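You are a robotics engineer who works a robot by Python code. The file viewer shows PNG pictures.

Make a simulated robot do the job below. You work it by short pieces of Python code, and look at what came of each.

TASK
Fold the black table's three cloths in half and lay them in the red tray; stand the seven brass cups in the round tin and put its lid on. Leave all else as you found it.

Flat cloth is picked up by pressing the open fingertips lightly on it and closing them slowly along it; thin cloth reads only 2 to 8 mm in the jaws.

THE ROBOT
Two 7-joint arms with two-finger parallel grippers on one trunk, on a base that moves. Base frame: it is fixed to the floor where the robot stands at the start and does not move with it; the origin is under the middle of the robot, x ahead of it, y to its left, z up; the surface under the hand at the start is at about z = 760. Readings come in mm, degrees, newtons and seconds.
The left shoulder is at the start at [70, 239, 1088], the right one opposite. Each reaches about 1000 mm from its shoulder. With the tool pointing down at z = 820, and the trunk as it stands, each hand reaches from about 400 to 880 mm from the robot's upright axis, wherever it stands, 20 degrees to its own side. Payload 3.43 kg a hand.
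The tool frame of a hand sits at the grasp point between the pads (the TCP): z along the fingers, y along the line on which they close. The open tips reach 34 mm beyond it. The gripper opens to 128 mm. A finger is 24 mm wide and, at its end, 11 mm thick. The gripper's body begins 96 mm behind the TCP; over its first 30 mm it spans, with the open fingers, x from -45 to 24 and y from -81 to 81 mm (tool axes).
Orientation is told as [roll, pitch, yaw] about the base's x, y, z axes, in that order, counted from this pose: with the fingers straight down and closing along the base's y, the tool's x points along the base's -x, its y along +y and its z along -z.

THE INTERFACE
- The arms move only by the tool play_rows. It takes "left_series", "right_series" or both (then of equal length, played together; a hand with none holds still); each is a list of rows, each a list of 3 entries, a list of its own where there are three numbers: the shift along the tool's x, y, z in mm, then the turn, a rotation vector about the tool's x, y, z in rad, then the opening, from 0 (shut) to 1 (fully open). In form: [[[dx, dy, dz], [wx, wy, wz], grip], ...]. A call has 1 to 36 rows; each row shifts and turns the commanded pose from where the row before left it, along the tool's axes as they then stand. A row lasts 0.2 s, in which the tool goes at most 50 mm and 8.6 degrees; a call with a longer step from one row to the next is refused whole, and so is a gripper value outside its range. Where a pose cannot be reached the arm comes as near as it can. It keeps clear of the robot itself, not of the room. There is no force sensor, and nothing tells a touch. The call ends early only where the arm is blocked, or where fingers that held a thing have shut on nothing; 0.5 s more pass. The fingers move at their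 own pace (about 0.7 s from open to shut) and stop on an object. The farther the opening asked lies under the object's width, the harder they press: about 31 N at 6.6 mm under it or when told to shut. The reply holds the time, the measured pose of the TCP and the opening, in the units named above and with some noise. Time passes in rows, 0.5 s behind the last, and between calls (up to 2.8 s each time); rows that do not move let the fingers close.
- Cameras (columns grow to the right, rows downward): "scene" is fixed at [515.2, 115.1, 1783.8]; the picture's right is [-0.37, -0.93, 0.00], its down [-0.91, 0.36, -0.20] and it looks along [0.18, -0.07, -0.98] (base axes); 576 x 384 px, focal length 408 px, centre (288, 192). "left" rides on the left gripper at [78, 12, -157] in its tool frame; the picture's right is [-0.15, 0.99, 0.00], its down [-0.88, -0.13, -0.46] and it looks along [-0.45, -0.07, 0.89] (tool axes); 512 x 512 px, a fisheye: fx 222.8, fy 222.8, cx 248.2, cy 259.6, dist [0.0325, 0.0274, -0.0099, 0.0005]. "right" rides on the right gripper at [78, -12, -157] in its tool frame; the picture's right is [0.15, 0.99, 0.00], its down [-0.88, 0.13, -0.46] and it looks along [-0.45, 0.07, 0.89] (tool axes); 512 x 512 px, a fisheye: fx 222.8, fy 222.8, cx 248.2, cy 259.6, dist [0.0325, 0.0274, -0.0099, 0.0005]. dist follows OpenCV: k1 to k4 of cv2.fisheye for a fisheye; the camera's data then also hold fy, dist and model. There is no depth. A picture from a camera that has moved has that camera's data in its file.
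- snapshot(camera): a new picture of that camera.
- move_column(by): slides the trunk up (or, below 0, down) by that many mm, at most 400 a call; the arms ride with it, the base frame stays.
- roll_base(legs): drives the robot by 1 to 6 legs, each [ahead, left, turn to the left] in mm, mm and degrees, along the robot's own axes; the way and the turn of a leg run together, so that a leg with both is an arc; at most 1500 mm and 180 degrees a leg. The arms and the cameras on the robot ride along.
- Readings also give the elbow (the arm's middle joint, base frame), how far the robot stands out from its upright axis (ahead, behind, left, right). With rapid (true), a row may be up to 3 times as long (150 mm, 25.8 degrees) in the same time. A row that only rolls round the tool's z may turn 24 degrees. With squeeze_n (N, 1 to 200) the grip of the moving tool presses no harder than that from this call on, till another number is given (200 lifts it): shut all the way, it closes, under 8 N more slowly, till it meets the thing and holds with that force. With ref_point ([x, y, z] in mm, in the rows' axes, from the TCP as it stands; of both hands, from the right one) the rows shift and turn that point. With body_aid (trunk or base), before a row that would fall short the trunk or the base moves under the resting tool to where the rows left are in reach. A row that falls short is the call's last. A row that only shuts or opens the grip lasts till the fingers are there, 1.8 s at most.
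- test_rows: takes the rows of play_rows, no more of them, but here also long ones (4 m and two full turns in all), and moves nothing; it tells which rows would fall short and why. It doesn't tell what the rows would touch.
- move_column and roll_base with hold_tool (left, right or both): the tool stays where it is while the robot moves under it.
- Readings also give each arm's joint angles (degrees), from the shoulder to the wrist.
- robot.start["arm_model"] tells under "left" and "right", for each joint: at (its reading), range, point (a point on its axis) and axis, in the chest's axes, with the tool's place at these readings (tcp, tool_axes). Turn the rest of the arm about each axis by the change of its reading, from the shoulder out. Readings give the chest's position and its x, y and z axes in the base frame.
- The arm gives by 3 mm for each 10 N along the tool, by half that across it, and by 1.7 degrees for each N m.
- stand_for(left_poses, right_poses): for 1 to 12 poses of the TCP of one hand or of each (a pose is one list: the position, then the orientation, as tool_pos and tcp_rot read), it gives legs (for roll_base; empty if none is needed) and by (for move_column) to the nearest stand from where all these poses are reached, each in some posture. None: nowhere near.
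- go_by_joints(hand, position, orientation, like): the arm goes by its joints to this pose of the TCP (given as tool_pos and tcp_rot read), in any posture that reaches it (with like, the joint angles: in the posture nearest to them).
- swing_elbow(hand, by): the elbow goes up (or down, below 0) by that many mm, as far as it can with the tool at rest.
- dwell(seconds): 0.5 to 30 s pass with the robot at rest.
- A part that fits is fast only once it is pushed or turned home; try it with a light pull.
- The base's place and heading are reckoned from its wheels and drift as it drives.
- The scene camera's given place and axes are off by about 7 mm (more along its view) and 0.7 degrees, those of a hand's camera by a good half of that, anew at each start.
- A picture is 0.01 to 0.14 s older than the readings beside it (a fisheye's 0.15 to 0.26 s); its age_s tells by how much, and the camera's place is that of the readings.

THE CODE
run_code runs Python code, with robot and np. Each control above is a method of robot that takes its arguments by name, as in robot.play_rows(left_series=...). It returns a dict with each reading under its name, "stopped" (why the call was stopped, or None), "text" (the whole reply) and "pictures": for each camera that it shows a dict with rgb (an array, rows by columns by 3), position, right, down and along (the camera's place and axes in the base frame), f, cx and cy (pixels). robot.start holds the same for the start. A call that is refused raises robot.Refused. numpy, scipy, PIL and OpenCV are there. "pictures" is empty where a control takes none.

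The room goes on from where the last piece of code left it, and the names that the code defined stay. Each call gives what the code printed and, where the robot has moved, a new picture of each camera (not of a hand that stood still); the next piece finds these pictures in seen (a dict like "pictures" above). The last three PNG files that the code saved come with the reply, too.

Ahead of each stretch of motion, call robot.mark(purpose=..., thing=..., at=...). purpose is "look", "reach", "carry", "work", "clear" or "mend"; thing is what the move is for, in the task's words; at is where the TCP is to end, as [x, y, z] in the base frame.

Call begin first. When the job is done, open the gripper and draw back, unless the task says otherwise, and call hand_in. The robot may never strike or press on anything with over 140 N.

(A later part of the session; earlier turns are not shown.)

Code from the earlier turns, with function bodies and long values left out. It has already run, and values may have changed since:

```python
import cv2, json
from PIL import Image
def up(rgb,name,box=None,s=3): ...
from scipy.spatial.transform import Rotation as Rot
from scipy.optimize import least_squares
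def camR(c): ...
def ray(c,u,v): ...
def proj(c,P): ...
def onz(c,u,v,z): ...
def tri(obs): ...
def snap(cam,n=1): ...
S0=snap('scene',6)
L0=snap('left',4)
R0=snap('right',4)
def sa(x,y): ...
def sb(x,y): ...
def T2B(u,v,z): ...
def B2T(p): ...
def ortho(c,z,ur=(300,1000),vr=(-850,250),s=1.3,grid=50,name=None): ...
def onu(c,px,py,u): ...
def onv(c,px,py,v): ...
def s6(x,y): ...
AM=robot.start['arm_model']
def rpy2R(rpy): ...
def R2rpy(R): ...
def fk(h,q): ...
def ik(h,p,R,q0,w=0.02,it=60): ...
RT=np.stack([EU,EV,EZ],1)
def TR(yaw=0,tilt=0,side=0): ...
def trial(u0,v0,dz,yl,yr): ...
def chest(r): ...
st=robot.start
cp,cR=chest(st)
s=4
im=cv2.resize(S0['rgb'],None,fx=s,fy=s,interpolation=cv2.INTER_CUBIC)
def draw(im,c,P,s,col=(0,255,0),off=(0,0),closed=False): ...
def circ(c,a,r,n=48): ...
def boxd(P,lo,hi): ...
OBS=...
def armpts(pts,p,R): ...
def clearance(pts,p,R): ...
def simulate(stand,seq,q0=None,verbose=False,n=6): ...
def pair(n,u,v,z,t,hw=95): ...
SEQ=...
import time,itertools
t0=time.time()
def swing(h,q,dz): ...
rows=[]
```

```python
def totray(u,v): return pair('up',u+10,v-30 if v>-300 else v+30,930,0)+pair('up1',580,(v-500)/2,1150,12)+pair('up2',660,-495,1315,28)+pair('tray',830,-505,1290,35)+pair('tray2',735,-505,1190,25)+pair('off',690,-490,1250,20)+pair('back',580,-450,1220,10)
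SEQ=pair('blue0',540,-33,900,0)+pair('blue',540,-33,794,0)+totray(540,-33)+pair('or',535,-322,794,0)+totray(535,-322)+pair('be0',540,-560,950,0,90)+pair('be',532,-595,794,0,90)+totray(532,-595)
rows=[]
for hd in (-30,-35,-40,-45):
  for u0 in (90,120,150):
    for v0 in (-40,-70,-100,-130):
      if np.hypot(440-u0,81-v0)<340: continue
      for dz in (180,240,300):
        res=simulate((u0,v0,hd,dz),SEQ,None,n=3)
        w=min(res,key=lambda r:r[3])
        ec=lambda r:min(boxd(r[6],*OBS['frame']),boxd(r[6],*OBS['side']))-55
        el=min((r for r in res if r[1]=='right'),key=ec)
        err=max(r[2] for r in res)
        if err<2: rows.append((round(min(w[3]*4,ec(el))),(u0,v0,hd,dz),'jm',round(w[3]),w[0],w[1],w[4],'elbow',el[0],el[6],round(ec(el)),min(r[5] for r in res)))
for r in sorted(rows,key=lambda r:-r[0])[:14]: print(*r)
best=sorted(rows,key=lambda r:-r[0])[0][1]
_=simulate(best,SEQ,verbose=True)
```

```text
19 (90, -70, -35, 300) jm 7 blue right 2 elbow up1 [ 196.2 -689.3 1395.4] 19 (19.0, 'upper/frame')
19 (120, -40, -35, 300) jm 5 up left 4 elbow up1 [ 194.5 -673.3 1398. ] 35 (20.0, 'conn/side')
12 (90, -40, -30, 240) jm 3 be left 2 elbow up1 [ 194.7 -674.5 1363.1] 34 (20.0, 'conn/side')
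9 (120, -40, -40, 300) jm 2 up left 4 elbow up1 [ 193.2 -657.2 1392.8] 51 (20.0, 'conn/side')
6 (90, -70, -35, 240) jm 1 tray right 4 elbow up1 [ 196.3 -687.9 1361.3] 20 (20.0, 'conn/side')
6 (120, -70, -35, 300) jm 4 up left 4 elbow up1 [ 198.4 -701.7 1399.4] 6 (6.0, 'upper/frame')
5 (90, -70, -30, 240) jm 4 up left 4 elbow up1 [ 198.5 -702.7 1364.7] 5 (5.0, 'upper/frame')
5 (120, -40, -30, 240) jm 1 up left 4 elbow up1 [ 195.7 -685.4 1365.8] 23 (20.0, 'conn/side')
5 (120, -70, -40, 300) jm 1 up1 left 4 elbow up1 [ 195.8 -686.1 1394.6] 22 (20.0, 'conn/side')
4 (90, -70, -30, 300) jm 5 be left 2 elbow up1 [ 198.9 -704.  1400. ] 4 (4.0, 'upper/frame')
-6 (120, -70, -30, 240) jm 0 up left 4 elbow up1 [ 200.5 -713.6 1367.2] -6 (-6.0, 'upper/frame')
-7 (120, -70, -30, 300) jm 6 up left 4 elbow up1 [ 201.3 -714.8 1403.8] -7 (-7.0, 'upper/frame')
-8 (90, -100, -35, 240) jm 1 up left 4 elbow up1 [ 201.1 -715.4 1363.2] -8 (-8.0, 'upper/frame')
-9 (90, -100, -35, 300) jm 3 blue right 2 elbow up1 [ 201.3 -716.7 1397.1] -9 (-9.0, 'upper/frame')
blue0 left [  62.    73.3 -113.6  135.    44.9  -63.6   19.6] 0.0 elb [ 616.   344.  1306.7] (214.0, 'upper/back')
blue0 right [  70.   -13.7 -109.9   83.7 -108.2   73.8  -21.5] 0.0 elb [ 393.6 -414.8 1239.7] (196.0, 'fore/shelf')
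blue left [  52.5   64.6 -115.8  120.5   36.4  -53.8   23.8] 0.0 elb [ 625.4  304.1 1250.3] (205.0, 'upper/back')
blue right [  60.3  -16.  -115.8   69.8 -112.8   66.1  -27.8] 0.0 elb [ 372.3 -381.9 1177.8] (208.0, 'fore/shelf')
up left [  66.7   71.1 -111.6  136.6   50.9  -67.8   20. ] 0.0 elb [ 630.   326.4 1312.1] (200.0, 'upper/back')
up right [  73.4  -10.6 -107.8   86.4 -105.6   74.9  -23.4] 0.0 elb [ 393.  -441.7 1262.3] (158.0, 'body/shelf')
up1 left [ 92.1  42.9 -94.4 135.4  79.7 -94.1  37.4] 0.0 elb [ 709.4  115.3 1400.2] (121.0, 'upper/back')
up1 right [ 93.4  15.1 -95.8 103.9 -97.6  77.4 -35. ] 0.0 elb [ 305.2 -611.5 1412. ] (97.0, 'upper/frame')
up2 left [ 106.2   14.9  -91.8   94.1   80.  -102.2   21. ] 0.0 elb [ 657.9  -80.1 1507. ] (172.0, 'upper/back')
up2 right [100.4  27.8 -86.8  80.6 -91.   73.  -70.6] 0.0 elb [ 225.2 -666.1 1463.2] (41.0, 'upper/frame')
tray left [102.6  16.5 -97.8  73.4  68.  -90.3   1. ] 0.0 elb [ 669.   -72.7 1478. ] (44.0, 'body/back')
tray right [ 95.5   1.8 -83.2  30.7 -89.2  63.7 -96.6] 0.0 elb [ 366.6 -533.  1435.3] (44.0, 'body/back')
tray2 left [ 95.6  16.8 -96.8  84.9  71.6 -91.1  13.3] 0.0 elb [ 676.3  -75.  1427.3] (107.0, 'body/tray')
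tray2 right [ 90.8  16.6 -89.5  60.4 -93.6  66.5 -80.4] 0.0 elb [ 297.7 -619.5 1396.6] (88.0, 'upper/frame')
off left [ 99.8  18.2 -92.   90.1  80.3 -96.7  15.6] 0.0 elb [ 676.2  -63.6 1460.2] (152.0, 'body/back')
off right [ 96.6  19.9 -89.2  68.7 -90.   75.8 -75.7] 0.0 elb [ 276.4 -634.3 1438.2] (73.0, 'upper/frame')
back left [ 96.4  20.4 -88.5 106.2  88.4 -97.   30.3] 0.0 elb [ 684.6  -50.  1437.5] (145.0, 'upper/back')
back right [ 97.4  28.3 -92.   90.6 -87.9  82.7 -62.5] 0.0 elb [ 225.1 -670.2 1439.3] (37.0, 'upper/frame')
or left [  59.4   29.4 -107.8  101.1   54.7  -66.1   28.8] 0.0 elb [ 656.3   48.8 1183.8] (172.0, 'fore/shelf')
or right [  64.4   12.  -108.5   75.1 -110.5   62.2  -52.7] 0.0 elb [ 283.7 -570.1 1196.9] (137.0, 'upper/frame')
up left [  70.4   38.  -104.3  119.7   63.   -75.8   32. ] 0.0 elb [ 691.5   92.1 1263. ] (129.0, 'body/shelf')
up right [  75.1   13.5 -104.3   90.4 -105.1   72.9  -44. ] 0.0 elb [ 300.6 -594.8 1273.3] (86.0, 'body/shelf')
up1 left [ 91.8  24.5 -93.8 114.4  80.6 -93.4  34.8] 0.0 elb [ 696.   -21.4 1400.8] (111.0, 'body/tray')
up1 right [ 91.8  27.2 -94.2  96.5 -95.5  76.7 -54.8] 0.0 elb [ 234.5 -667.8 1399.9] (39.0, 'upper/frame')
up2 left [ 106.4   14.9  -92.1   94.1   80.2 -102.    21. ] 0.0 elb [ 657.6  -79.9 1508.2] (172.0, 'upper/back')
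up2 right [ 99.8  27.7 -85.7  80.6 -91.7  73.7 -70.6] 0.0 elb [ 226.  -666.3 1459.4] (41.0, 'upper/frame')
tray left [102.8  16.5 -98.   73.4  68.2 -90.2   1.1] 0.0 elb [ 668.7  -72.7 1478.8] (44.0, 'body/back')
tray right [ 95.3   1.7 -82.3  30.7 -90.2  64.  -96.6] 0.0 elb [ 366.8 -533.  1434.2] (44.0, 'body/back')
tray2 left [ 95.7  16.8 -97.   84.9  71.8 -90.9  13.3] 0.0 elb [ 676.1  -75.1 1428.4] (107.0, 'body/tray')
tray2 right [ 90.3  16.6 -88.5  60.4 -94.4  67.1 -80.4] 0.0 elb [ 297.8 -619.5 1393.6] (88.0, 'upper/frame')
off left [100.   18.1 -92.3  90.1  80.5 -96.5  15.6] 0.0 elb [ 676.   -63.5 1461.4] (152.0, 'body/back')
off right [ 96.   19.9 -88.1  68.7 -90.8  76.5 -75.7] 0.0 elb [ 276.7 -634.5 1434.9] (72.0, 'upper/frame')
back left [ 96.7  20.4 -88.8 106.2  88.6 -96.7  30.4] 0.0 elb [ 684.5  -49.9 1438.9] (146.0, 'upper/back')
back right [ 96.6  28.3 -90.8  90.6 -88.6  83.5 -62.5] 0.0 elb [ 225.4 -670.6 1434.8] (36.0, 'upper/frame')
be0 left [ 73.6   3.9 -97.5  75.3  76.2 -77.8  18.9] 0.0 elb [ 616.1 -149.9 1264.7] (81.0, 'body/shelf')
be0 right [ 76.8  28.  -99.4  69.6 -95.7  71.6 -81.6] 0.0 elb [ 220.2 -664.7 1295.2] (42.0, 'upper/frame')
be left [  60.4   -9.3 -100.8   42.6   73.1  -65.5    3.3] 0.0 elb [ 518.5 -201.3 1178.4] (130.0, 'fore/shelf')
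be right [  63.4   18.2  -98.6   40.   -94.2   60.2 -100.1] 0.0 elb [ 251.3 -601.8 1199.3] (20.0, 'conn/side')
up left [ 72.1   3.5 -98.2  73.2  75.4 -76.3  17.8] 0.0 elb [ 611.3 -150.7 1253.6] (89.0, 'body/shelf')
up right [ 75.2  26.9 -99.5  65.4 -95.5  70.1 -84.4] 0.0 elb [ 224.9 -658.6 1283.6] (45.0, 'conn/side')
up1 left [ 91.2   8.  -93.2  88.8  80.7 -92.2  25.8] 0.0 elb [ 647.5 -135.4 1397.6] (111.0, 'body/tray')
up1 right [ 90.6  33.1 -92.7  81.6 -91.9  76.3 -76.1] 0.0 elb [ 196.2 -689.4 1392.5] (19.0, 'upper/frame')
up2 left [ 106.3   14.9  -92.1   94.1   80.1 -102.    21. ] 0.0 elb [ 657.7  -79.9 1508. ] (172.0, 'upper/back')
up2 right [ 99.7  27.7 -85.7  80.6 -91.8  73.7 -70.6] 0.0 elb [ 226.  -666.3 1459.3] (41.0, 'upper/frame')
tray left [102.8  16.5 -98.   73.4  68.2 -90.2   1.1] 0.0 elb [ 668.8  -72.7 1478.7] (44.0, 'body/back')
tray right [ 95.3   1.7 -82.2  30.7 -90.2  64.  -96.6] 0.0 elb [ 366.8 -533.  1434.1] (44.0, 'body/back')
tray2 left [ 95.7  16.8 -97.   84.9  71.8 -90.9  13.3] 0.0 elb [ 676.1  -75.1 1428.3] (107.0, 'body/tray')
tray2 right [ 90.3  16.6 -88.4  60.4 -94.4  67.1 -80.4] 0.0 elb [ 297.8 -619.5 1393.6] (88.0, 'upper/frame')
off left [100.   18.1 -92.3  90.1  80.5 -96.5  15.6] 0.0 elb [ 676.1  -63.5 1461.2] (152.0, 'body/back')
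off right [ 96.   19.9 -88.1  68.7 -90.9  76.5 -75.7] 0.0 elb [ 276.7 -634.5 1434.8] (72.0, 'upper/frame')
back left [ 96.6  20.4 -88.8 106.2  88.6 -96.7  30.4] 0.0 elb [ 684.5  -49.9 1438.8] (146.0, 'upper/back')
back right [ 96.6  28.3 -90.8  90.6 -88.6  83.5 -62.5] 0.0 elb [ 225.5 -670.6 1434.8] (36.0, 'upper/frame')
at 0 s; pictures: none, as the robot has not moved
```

```python
from scipy.interpolate import PchipInterpolator, CubicSpline
LAST=dict(robot.start); CMD={}; GRIP={'left':1.,'right':1.}
def meas(h,r=None):
    r=r or LAST; return RT.T@np.array(r[h+'_tool_pos']), RT.T@rpy2R(r[h+'_tcp_rot'])
for h in AM: CMD[h]=meas(h)
def report(r):
    global LAST
    LAST=r
    print('t',r['clock'],'stopped',r['stopped'])
    for h in AM:
        p,R=meas(h); 
        print(h,'p',p,'dcmd',p-CMD[h][0],'drot',np.round(np.degrees(Rot.from_matrix(R@CMD[h][1].T).as_rotvec()),2),'w',r[h+'_grip_width'],'q',np.array(r[h+'_joint angles']),'elb',B2T(r[h+'_elbow']))
def ease(n,a=True,b=True,k=2):
    w=np.ones(n); k=min(k,n//2)
    for i in range(k):
        if a: w[i]*=(i+1)/(k+1)
        if b: w[n-1-i]*=(i+1)/(k+1)
    return np.cumsum(w)/w.sum()
def path(wps,n=None,step=42,rstep=7.5,a=True,b=True):
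    """wps: list of (p,R,grip) incl. start. returns list of (p,R,grip) per row"""
    P=np.array([w[0] for w in wps],float); Rs=[w[1] for w in wps]; G=np.array([w[2] for w in wps],float)
    rv=np.array([Rot.from_matrix(R@Rs[0].T).as_rotvec() for R in Rs])
    d=[max(np.linalg.norm(P[i+1]-P[i])/step,np.degrees(Rot.from_matrix(Rs[i+1]@Rs[i].T).magnitude())/rstep,.3) for i in range(len(P)-1)]
    s=np.r_[0,np.cumsum(d)]
    f=PchipInterpolator(s,np.c_[P,rv,G]); ss=np.linspace(0,s[-1],400); X=f(ss)
    RR=Rot.from_rotvec(X[:,3:6])
    dl=np.maximum(np.linalg.norm(np.diff(X[:,:3],axis=0),axis=1)/step,np.degrees((RR[1:]*RR[:-1].inv()).magnitude())/rstep)+1e-6
    L=np.r_[0,np.cumsum(dl)]
    if n is None: n=int(np.ceil(L[-1]+(1 if a else 0)+(1 if b else 0)))
    Y=f(np.interp(ease(n,a,b)*L[-1],L,ss))
    return [(y[:3],Rot.from_rotvec(y[3:6]).as_matrix()@Rs[0],float(np.clip(y[6],0,1))) for y in Y]
def here(h): return (CMD[h][0],CMD[h][1],GRIP[h])
def torows(h,tr):
    p,R=CMD[h]; rows=[]
    for pn,Rn,g in tr:
        rows.append([[float(x) for x in R.T@(pn-p)],[float(x) for x in Rot.from_matrix(R.T@Rn).as_rotvec()],float(g)]); p,R=pn,Rn
    return rows
def chestT(r=None):
    cp,cR=chest(r or LAST); return RT.T@cp,RT.T@cR
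def check(T,verbose=True):
    cp,cR=chestT(); out={}
    for h,tr in T.items():
        q=np.array(LAST[h+'_joint angles']); worst=(1e9,'',0); jm=(1e9,0,0); emax=0; rg=np.array(AM[h]['range'])
        for i,(p,R,g) in enumerate(tr):
            q,e=ik(h,cR.T@(p-cp),cR.T@R,q); pts=fk(h,q)[2]@cR.T+cp; emax=max(emax,e)
            c=clearance(pts,p,R); worst=min(worst,(c[0],c[1],i))
            m=np.minimum(q-rg[:,0],rg[:,1]-q); jm=min(jm,(round(float(m.min())),int(m.argmin())+1,i))
        out[h]=(worst,jm,q,pts[3])
        if verbose: print(' check',h,len(tr),'rows; clear',worst,'jm',jm,'err',round(emax,1),'q',q,'elb',pts[3])
    return out
def test(T):
    r=robot.test_rows(**{h+'_series':torows(h,tr) for h,tr in T.items()}); print(' test:',r['text']); return r['text']
def play(T,**kw):
    r=robot.play_rows(**{h+'_series':torows(h,tr) for h,tr in T.items()},**kw)
    for h,tr in T.items(): CMD[h]=(np.array(tr[-1][0]),tr[-1][1]); GRIP[h]=tr[-1][2]
    report(r)
    if r['stopped']: print(r['text'])
    return r
def mark(purpose,thing,pT): robot.mark(purpose=purpose,thing=thing,at=[float(round(x,1)) for x in RT@np.array(pT,float)])
def both(wl,wr,**kw):
    n=max(len(path(wl,**kw)),len(path(wr,**kw)))
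    return {'left':path(wl,n=n,**kw),'right':path(wr,n=n,**kw)}
VIEWS=[('scene',S0,0),('left',L0,0),('right',R0,0)]
g0=52/128
T=both([here('left'),(np.array([540,66,880.]),TR(-91.5),g0)],[here('right'),(np.array([533,-130,880.]),TR(-91.5),g0)])
check(T)
if 'every row' in test(T):
    mark('reach','blue cloth',[533,-130,880]); r=play(T)
    L1=snap('left',3);R1=snap('right',3);S1=snap('scene',3)
```

```text
check left 11 rows; clear (116.0, 'body/back', 0) jm (14, 4, 10) err 0.0 q [ 94.1  60.2 -90.  129.5  93.8 -91.4   3.3] elb [ 535.8  404.1 1105.3]
 check right 11 rows; clear (103.0, 'upper/frame', 0) jm (18, 6, 0) err 0.0 q [ 99.3   2.  -97.5  91.4 -80.8  82.7 -25.8] elb [ 351.2 -412.8 1153.6]
 test: every row is in reach
t 3.6 stopped None
left p [539.   66.2 880.8] dcmd [-1.   0.2  0.8] drot [0.3 0.1 0.1] w 51.9 q [ 94.   60.  -89.3 130.4  94.  -92.2   4.5] elb [ 536.6  402.8 1106. ]
right p [ 532.1 -129.5  881.1] dcmd [-0.9  0.5  1.1] drot [ 0.3 -0.   0.1] w 51.9 q [ 99.    2.6 -96.5  92.7 -81.4  83.2 -24.8] elb [ 350.2 -416.5 1152. ]
at 4 s; pictures: scene, right, left
```

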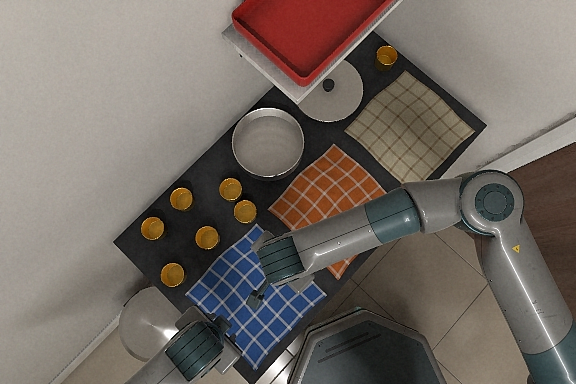

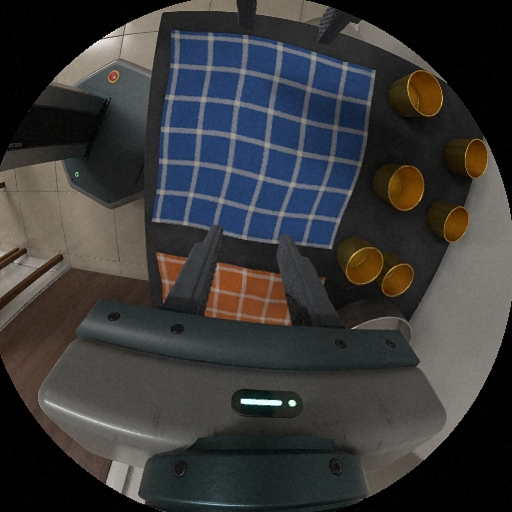

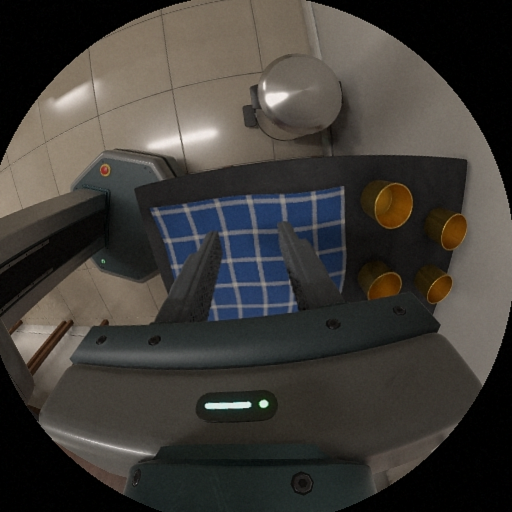

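```python
from scipy import ndimage as ndi
VIEWS+=[('left',L1,0),('right',R1,0)]
UR=(380,700);VR=(-760,140);SS=2
def ogray(c):
    im=ortho(c,763,UR,VR,SS,grid=0).astype(float); return im
def px2T(x,y): return np.array([UR[1]-(y+.5)/SS,VR[1]-(x+.5)/SS,763.])
tm=np.zeros((45,45),np.float32); tm[17:28,:]+=1; tm[:,17:28]+=1; tm=ndi.gaussian_filter(np.minimum(tm,1.4),2.5)
def crosses(c,thr=.72):
    im=ogray(c); out=[]
    for name,g,vlo,vhi in (('blue',im[...,0],-145,75),('or',im[...,2],-435,-215),('be',-im[...,2],-722,-500)):
        ncc=cv2.matchTemplate(g.astype(np.float32),tm,cv2.TM_CCOEFF_NORMED); ncc=np.pad(ncc,22); ncc=ndi.gaussian_filter(ncc,1)
        mx=(ncc==ndi.maximum_filter(ncc,25))&(ncc>thr)
        for y,x in zip(*np.nonzero(mx)):
            dx=.5*(ncc[y,x-1]-ncc[y,x+1])/(ncc[y,x-1]-2*ncc[y,x]+ncc[y,x+1]); dy=.5*(ncc[y-1,x]-ncc[y+1,x])/(ncc[y-1,x]-2*ncc[y,x]+ncc[y+1,x])
            p=px2T(x+dx,y+dy)
            if vlo<p[1]<vhi and 440<p[0]<645: out.append((name,p,proj(c,RT@p),ncc[y,x]))
    return out
CR=[crosses(v[1],.6 if v[0]=='scene' else .72) for v in VIEWS]
print([len(x) for x in CR])
ref=CR[0]; OBSV=[]
for vi,cs in enumerate(CR):
    for name,p,px,sc in cs:
        d=[np.linalg.norm(p-r[1]) for r in ref]; j=int(np.argmin(d))
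        if d[j]<16: OBSV.append((vi,j,px))
print(len(OBSV),[sum(o[0]==i for o in OBSV) for i in range(5)])
ims=[]
for vi in (0,1,2,3,4):
    im=ortho(VIEWS[vi][1],763,UR,VR,1,grid=0).copy()
    for name,p,px,sc in CR[vi]: cv2.circle(im,(int(VR[1]-p[1]),int(UR[1]-p[0])),3,(0,255,0),1)
    ims.append(im)
Image.fromarray(np.vstack(ims)).save('a.png')
up(L1['rgb'],'b.png',(130,140,490,360),4); up(R1['rgb'],'c.png',(130,0,500,360),4)
```

```text
[263, 80, 64, 12, 33]
437 [263, 66, 64, 12, 32]
at 4 s; pictures: a.png, b.png, c.png
```

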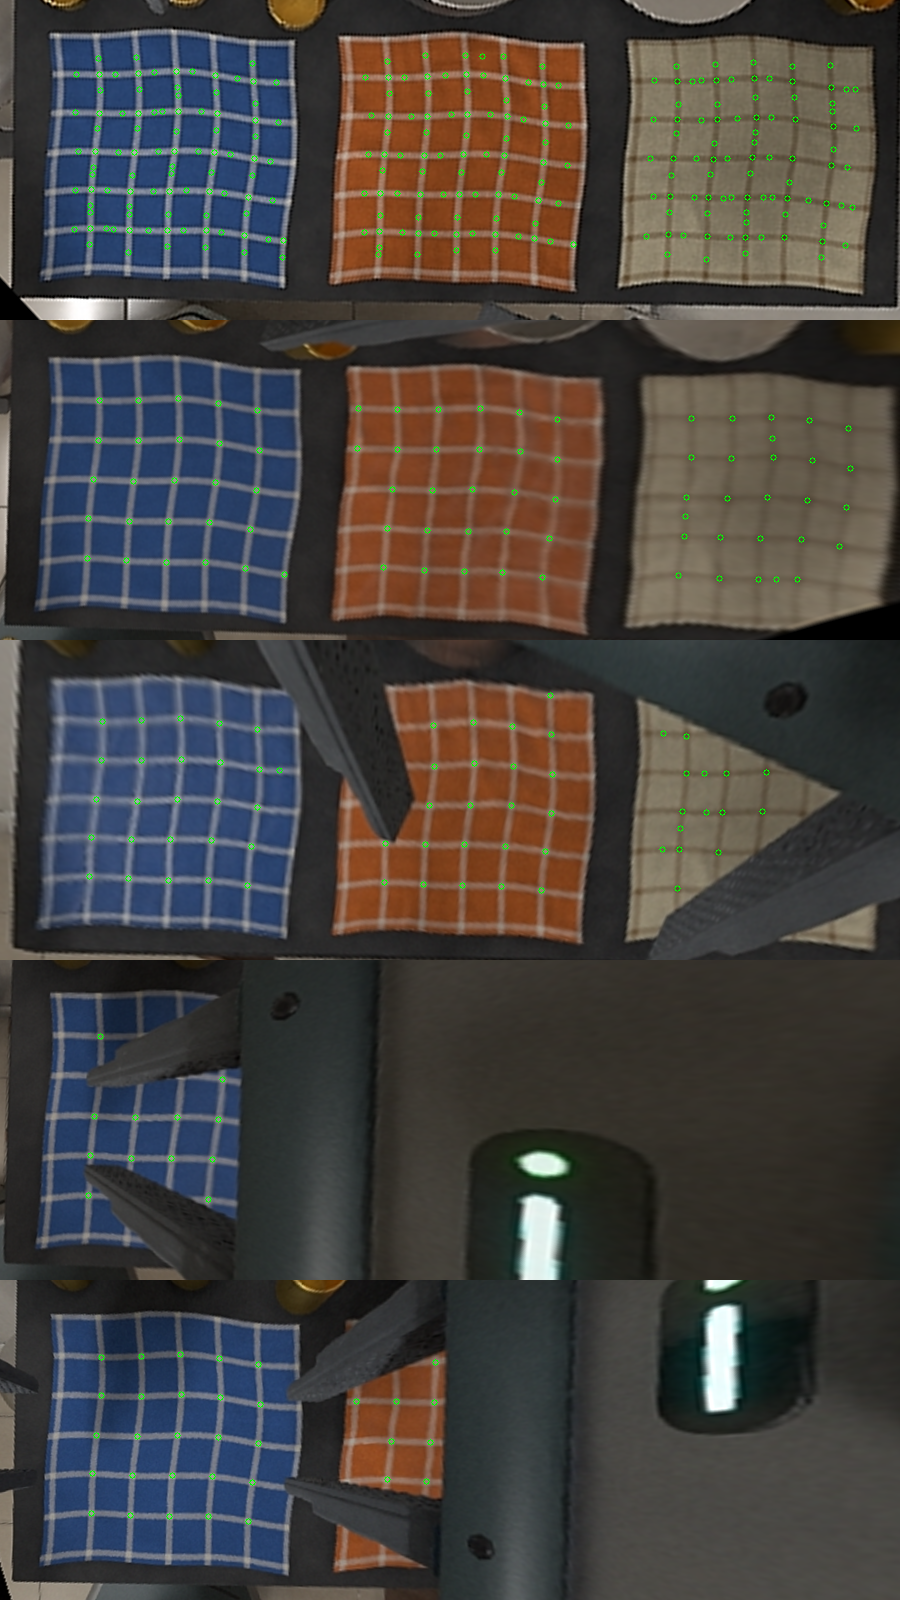

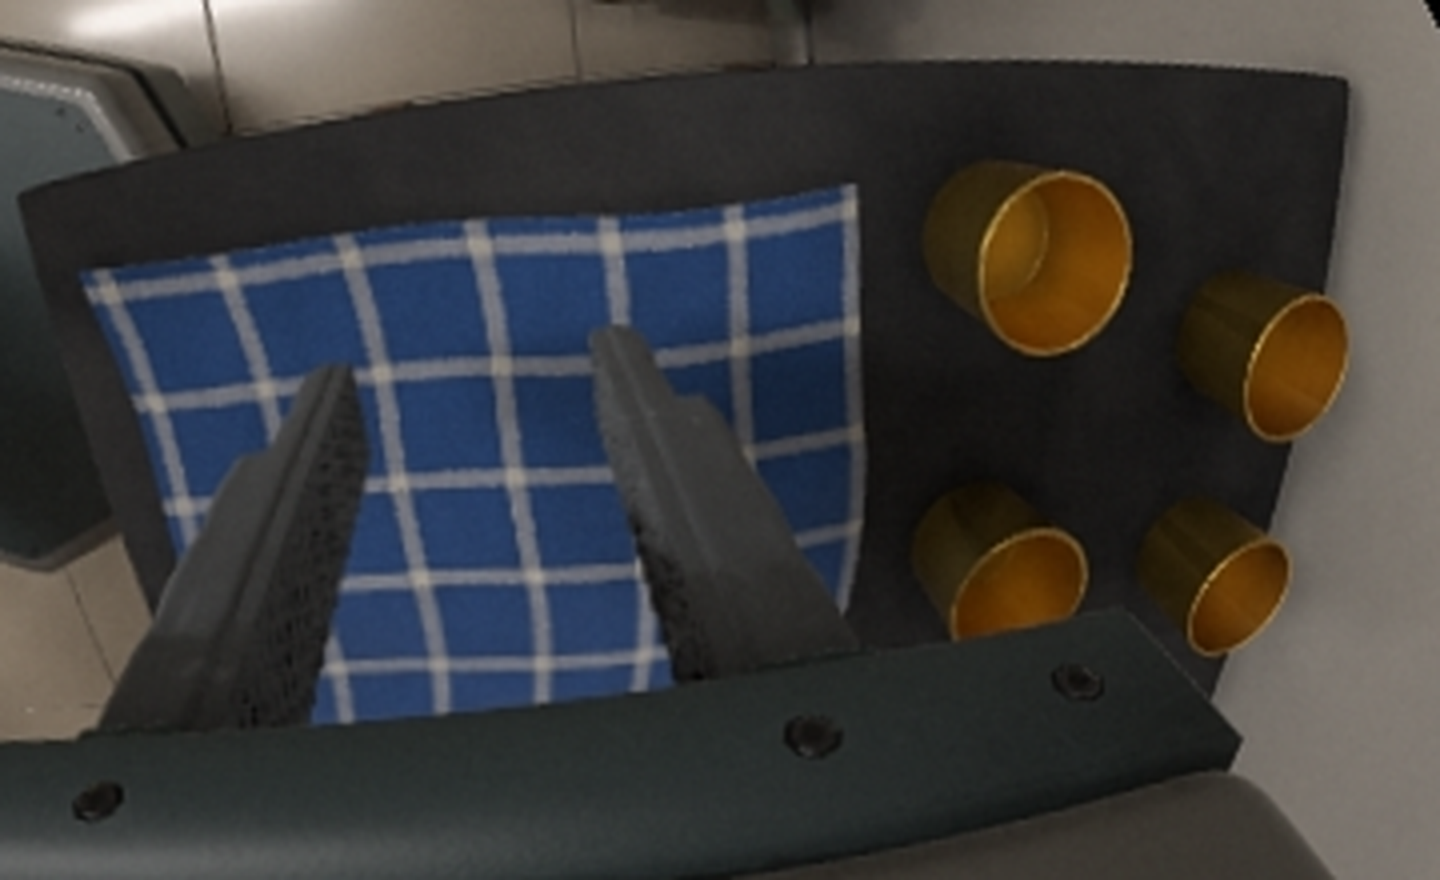

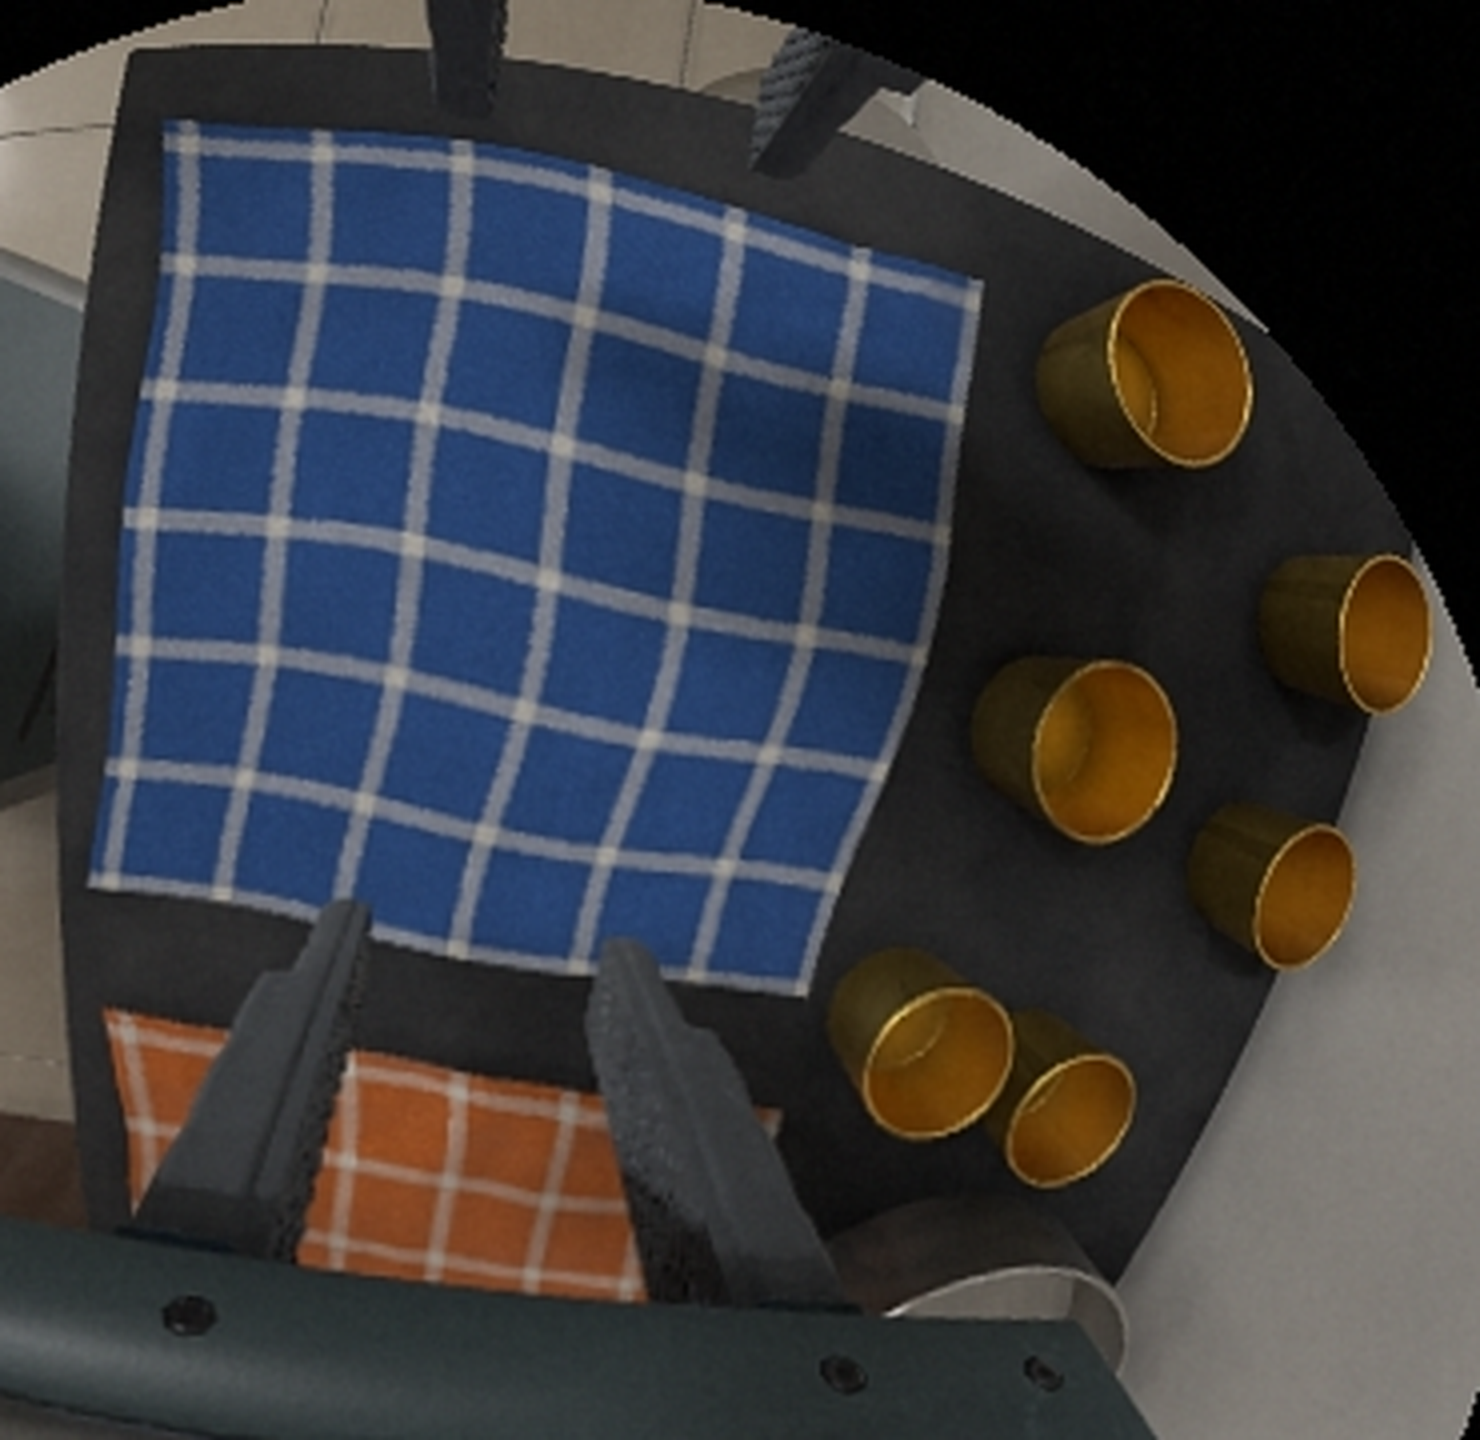

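```python
def nms(cs,d=27):
    out=[]
    for c_ in sorted(cs,key=lambda x:-x[3]):
        if all(np.linalg.norm(c_[1]-o[1])>d for o in out): out.append(c_)
    return out
CR=[nms(crosses(v[1],.7)) for v in VIEWS]
print([len(x) for x in CR])
ref=[r for r in CR[0]]; OBSV=[]
for vi,cs in enumerate(CR):
    for name,p,px,sc in cs:
        d=[np.linalg.norm(p-r[1]) for r in ref]; j=int(np.argmin(d))
        if d[j]<(16 if vi in(1,2) else 9): OBSV.append((vi,j,px))
cnt=np.bincount([o[1] for o in OBSV]); OBSV=[o for o in OBSV if cnt[o[1]]>=2]
ids=sorted(set(o[1] for o in OBSV)); print(len(ids),[sum(o[0]==i for o in OBSV) for i in range(5)])
CAL={'scene':np.zeros(6),'left':np.zeros(6),'right':np.zeros(6)}
def fix(c,name,cal=None):
    x=(cal or CAL)[name]; R=camR(c); U,_,Vt=np.linalg.svd(R); R=U@Vt; c2=dict(c)
    c2['position']=c['position']+R@x[:3]; R2=R@Rot.from_rotvec(np.radians(x[3:])).as_matrix()
    c2['right'],c2['down'],c2['along']=R2.T; return c2
def toolcam(h):
    p,R=np.array(LAST[h+'_tool_pos']),rpy2R(LAST[h+'_tcp_rot']); c=dict(L1 if h=='left' else R1)
    c['position']=R.T@(c['position']-p)
    for k in('right','down','along'): c[k]=R.T@c[k]
    return c
TC={h:toolcam(h) for h in AM}
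for h in AM: print(h,TC[h]['position'],np.round(camR(TC[h]),3).tolist())
tips={'left':[(-1,130+340/4-.5,140+365/4-.5),(1,130+612/4-.5,140+326/4-.5)],'right':[(-1,130+350/4-.5,900/4-.5),(1,130+625/4-.5,939/4-.5)]}
for h in AM:
    for sg,x,y in tips[h]:
        d=ray(TC[h],x,y); print(h,sg,TC[h]['position']+d*(34-TC[h]['position'][2])/d[2])
def resid(x):
    cal={'scene':x[0:6],'left':x[6:12],'right':x[12:18]}; z0=x[18]; tx,ty=x[19:21]; dv=x[21:45].reshape(4,6); P=x[45:].reshape(-1,3); out=[]
    for vi,(n,c,_) in enumerate(VIEWS):
        cc=fix(c,n,{n:cal[n]+(dv[vi-1] if vi else 0)}); o=[o for o in OBSV if o[0]==vi]
        out.append(((proj(cc,P[[ids.index(k[1]) for k in o]]@RT.T)-np.array([k[2] for k in o]))/.3).ravel())
    out.append((P[:,2]-z0)/1.0); out.append([(z0-762)/5])
    out.append(cal['scene']/[5,5,9,.5,.5,.5]); out.append(cal['left']/[3,3,4,.35,.35,.35]); out.append(cal['right']/[3,3,4,.35,.35,.35])
    out.append((dv/[.6,.6,.6,.07,.07,.07]).ravel())
    for h in AM:
        for sg,a,b in tips[h]: out.append((proj(fix(TC[h],h,cal),np.array([tx,sg*ty,34]))-[a,b])/.6)
    out.append([(tx-9)/4,(ty-30.5)/2])
    return np.concatenate(out)
x0=np.r_[np.zeros(18),763,9,30.5,np.zeros(24),np.array([ref[j][1] for j in ids]).ravel()]
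sol=least_squares(resid,x0,loss='soft_l1'); x=sol.x
print('rms',np.sqrt(np.mean(sol.fun**2)),np.median(np.abs(sol.fun)))
for i,n in enumerate(('scene','left','right')): CAL[n]=x[6*i:6*i+6]; print(n,np.round(CAL[n],2).tolist())
cov=np.linalg.inv(sol.jac.T@sol.jac); print('sd',np.round(np.sqrt(np.diag(cov))[:21],2).tolist())
print('z0',x[18],'tip',x[19:21]); print(np.round(x[21:45].reshape(4,6),2).tolist())
Pg=x[45:].reshape(-1,3); print(Pg[:,2].std(),Pg[:,2].min(),Pg[:,2].max())
ZC=x[18]
ortho(fix(S0,'scene'),ZC,ur=(380,920),vr=(-800,160),s=1.6,name='a.png')
ortho(fix(R1,'right'),ZC,ur=(380,700),vr=(-200,140),s=3,grid=20,name='b.png')
ortho(fix(L1,'left'),ZC,ur=(380,700),vr=(-100,140),s=3,grid=20,name='c.png')
```

```text
[77, 78, 58, 12, 33]
50 [50, 28, 48, 11, 26]
left [  78.    11.1 -158.2] [[-0.147, -0.88, -0.451], [0.989, -0.132, -0.066], [-0.001, -0.455, 0.89]]
right [  77.6   -9.8 -156.6] [[0.145, -0.881, -0.451], [0.989, 0.129, 0.067], [-0.001, -0.456, 0.89]]
left -1 [ 14.7 -29.4  34. ]
left 1 [14.8 33.3 34. ]
right -1 [ 12.1 -28.5  34. ]
right 1 [11.9 34.8 34. ]
rms 0.2904418301067379 0.12070417646774918
scene [3.07, -1.67, -18.43, -0.02, 0.43, 0.48]
left [-1.62, 3.0, 5.65, 0.35, 0.17, -0.42]
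right [-3.12, -1.0, -0.47, -0.18, 0.02, 0.16]
sd [4.96, 4.25, 3.43, 0.24, 0.26, 0.15, 0.9, 1.56, 2.59, 0.18, 0.17, 0.15, 0.71, 1.43, 2.54, 0.15, 0.12, 0.13, 2.7, 1.16, 0.58]
z0 762.055810076005 tip [12.1 31.2]
[[0.07, -0.16, -0.06, 0.02, 0.01, 0.0], [0.13, -0.05, -0.03, -0.01, 0.03, 0.0], [0.13, -0.08, 0.22, 0.01, 0.01, -0.01], [-0.01, 0.31, -0.08, -0.01, -0.01, 0.01]]
0.2571303090882984 761.604005891331 762.7927652929118
at 4 s; pictures: a.png, b.png, c.png
```

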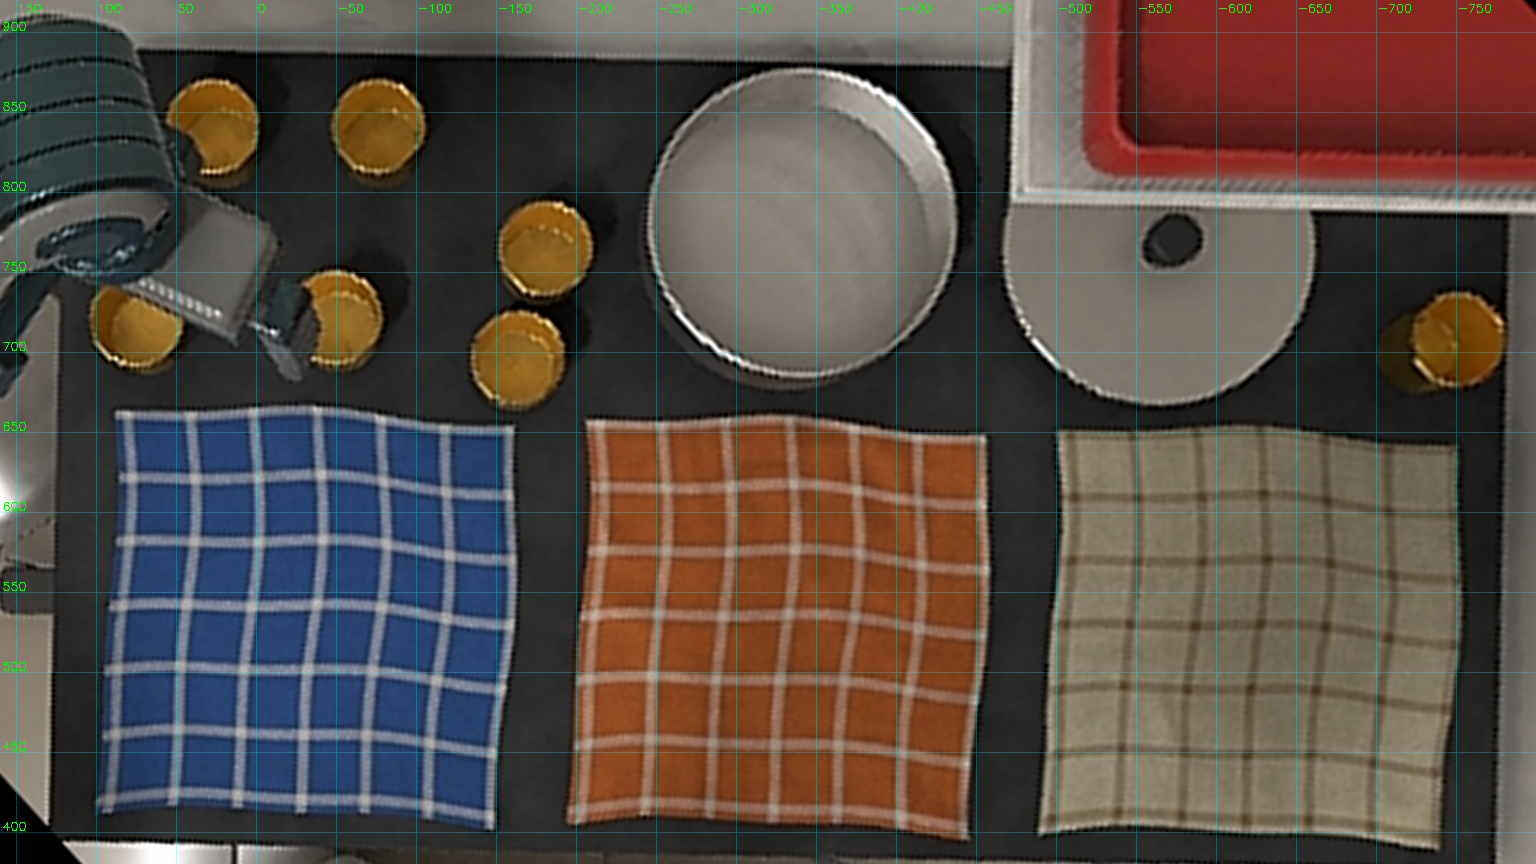

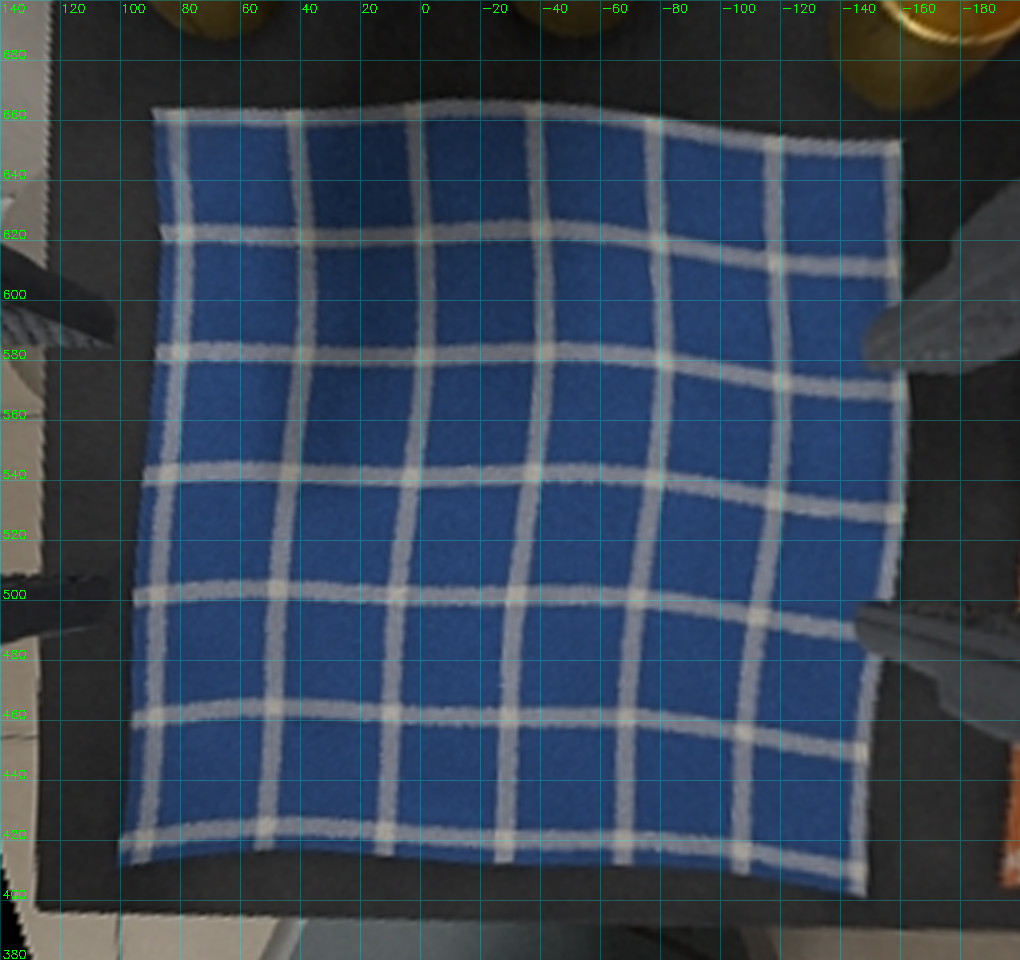

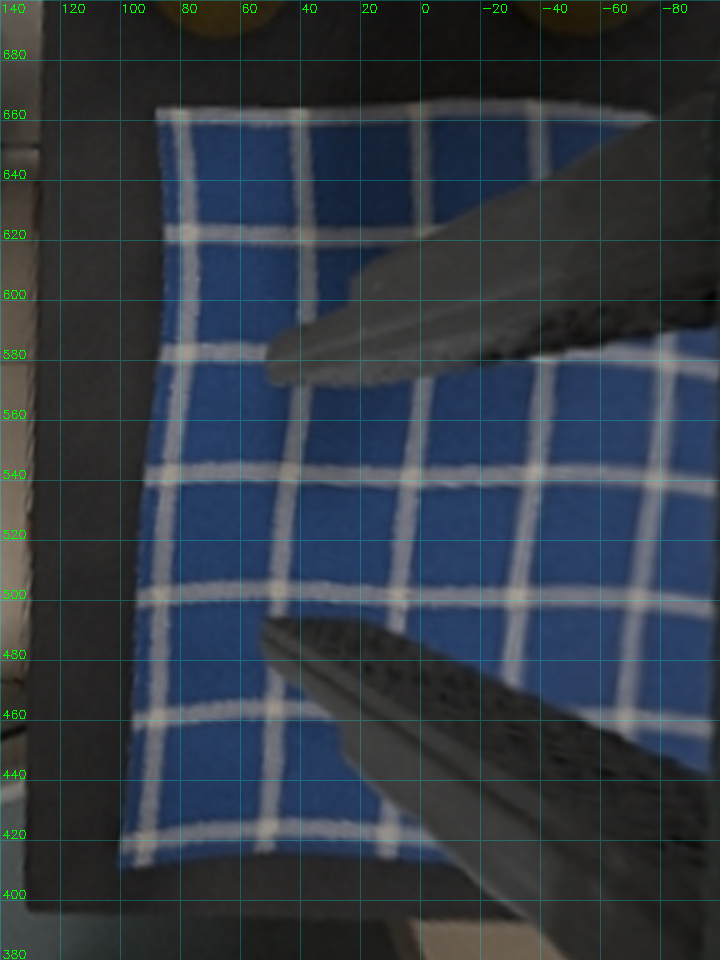

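```python
Sc=fix(S0,'scene'); R0c=fix(R0,'right'); L0c=fix(L0,'left')
for uw in (879,884,889):
    p=onu(Sc,*s6(127,203),uw); z=p[2]; fc=B2T(onz(Sc,*s6(585,607),z))
    print(uw,B2T(p),fc,B2T(onz(Sc,*s6(1205,0),z)),'| R',B2T(onu(R0c,60+388/6-.5,420+372/6-.5,fc[0]-7)),B2T(onu(R0c,60+397/6-.5,420+325/6-.5,fc[0]-7)))
print('frame foot',B2T(onz(R0c,1005/6-.5,130+228/6-.5,0)),B2T(onz(R0c,1035/6-.5,130+285/6-.5,0)),B2T(onz(R0c,1085/6-.5,130+415/6-.5,0)))
Rb=TR(-92.5)
pl=np.array([539.5,64,793.]); pr=np.array([529.5,-133,793.])
def down(h,p,R,g): 
    return path([here(h),(p+[0,0,12],R,g)],n=4,b=False)+[(p+[0,0,5],R,g),(p+[0,0,1.5],R,g),(p,R,g)]
T={'left':down('left',pl,Rb,g0),'right':down('right',pr,Rb,g0)}
mark('reach','blue cloth',pr); r=play(T)
```

```text
879 [ 879.  -349.2 1147. ] [ 693.3 -346.  1147. ] [ 686.5 -618.2 1147. ] | R [ 686.3 -705.2 1136.1] [ 686.3 -706.8 1120.1]
884 [ 884.  -352.4 1138.1] [ 695.8 -349.2 1138.1] [ 688.8 -625.1 1138.1] | R [ 688.8 -707.5 1135.8] [ 688.8 -709.1 1119.7]
889 [ 889.  -355.5 1129.2] [ 698.3 -352.3 1129.2] [ 691.2 -631.9 1129.2] | R [ 691.3 -709.8 1135.6] [ 691.3 -711.4 1119.4]
frame foot [ 225.  -773.1    0. ] [ 282.7 -765.9    0. ] [ 409.3 -766.8    0. ]
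t 5.3 stopped None
left p [538.7  64.8 795.7] dcmd [-0.8  0.8  2.7] drot [-0.1 -0.1  0.1] w 51.9 q [ 85.9  59.8 -94.6 130.1  82.7 -85.    3.7] elb [ 537.1  401.4 1067. ]
right p [ 528.5 -132.5  795.4] dcmd [-1.   0.5  2.4] drot [-0.  -0.1  0.2] w 51.9 q [  93.2    2.2 -102.3   93.1  -87.7   77.5  -22.8] elb [ 354.7 -416.4 1104. ]
at 5 s; pictures: scene, right, left
```

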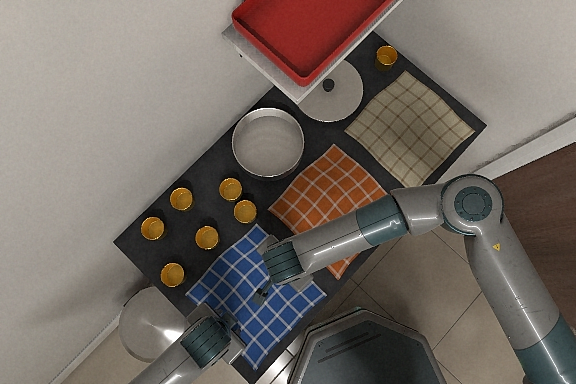

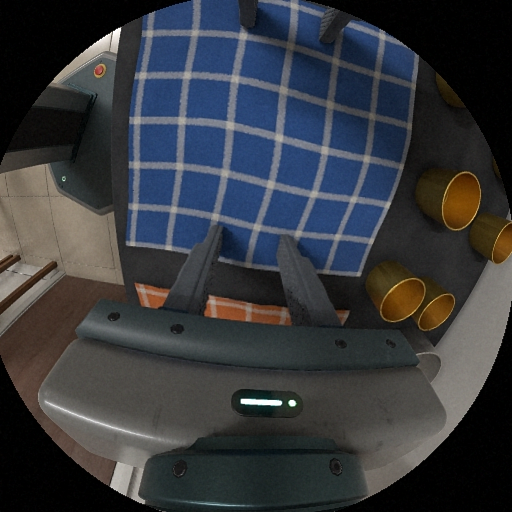

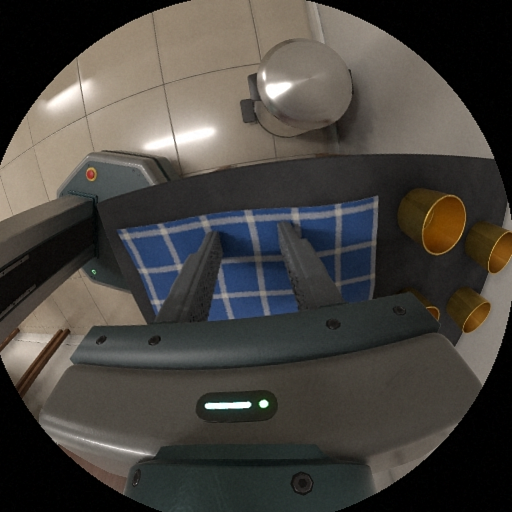

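```python
OBS.update({'back':([879,-3000,0],[1500,3000,3000]),'side':([280,-1000,0],[1500,-778,3000]),'frame':([218,-1000,0],[285,-766,3000]),
     'shelf':([687,-722,1118],[890,-347,1138]),'tray':([695,-705,1130],[885,-368,1174]),'br1':([800,-395,1000],[890,-360,1120]),'br2':([800,-710,1000],[890,-670,1120])})
def closing(h,ws): p,R,g=here(h); return [(p,R,w/128) for w in ws]
ws=[46,40,34,28,22,16,10,4,0,0]
mark('work','blue cloth',pr); r=play({h:closing(h,ws) for h in AM})
L2=snap('left',2);R2=snap('right',2)
up(L2['rgb'],'b.png',(110,140,410,360),4); up(R2['rgb'],'c.png',(100,0,440,340),4)
```

```text
t 12.8 stopped None
left p [539.2  64.3 795.6] dcmd [-0.3  0.3  2.6] drot [-0.1 -0.3  0.1] w 3.3 q [ 85.8  59.7 -94.6 130.   82.6 -85.1   3.7] elb [ 537.1  401.4 1067. ]
right p [ 528.4 -132.   795.4] dcmd [-1.1  1.   2.4] drot [0.1 0.1 0.2] w 3.0 q [  93.2    2.1 -102.3   93.   -87.5   77.6  -22.8] elb [ 354.7 -416.4 1104. ]
at 13 s; pictures: scene, right, left, b.png, c.png
```

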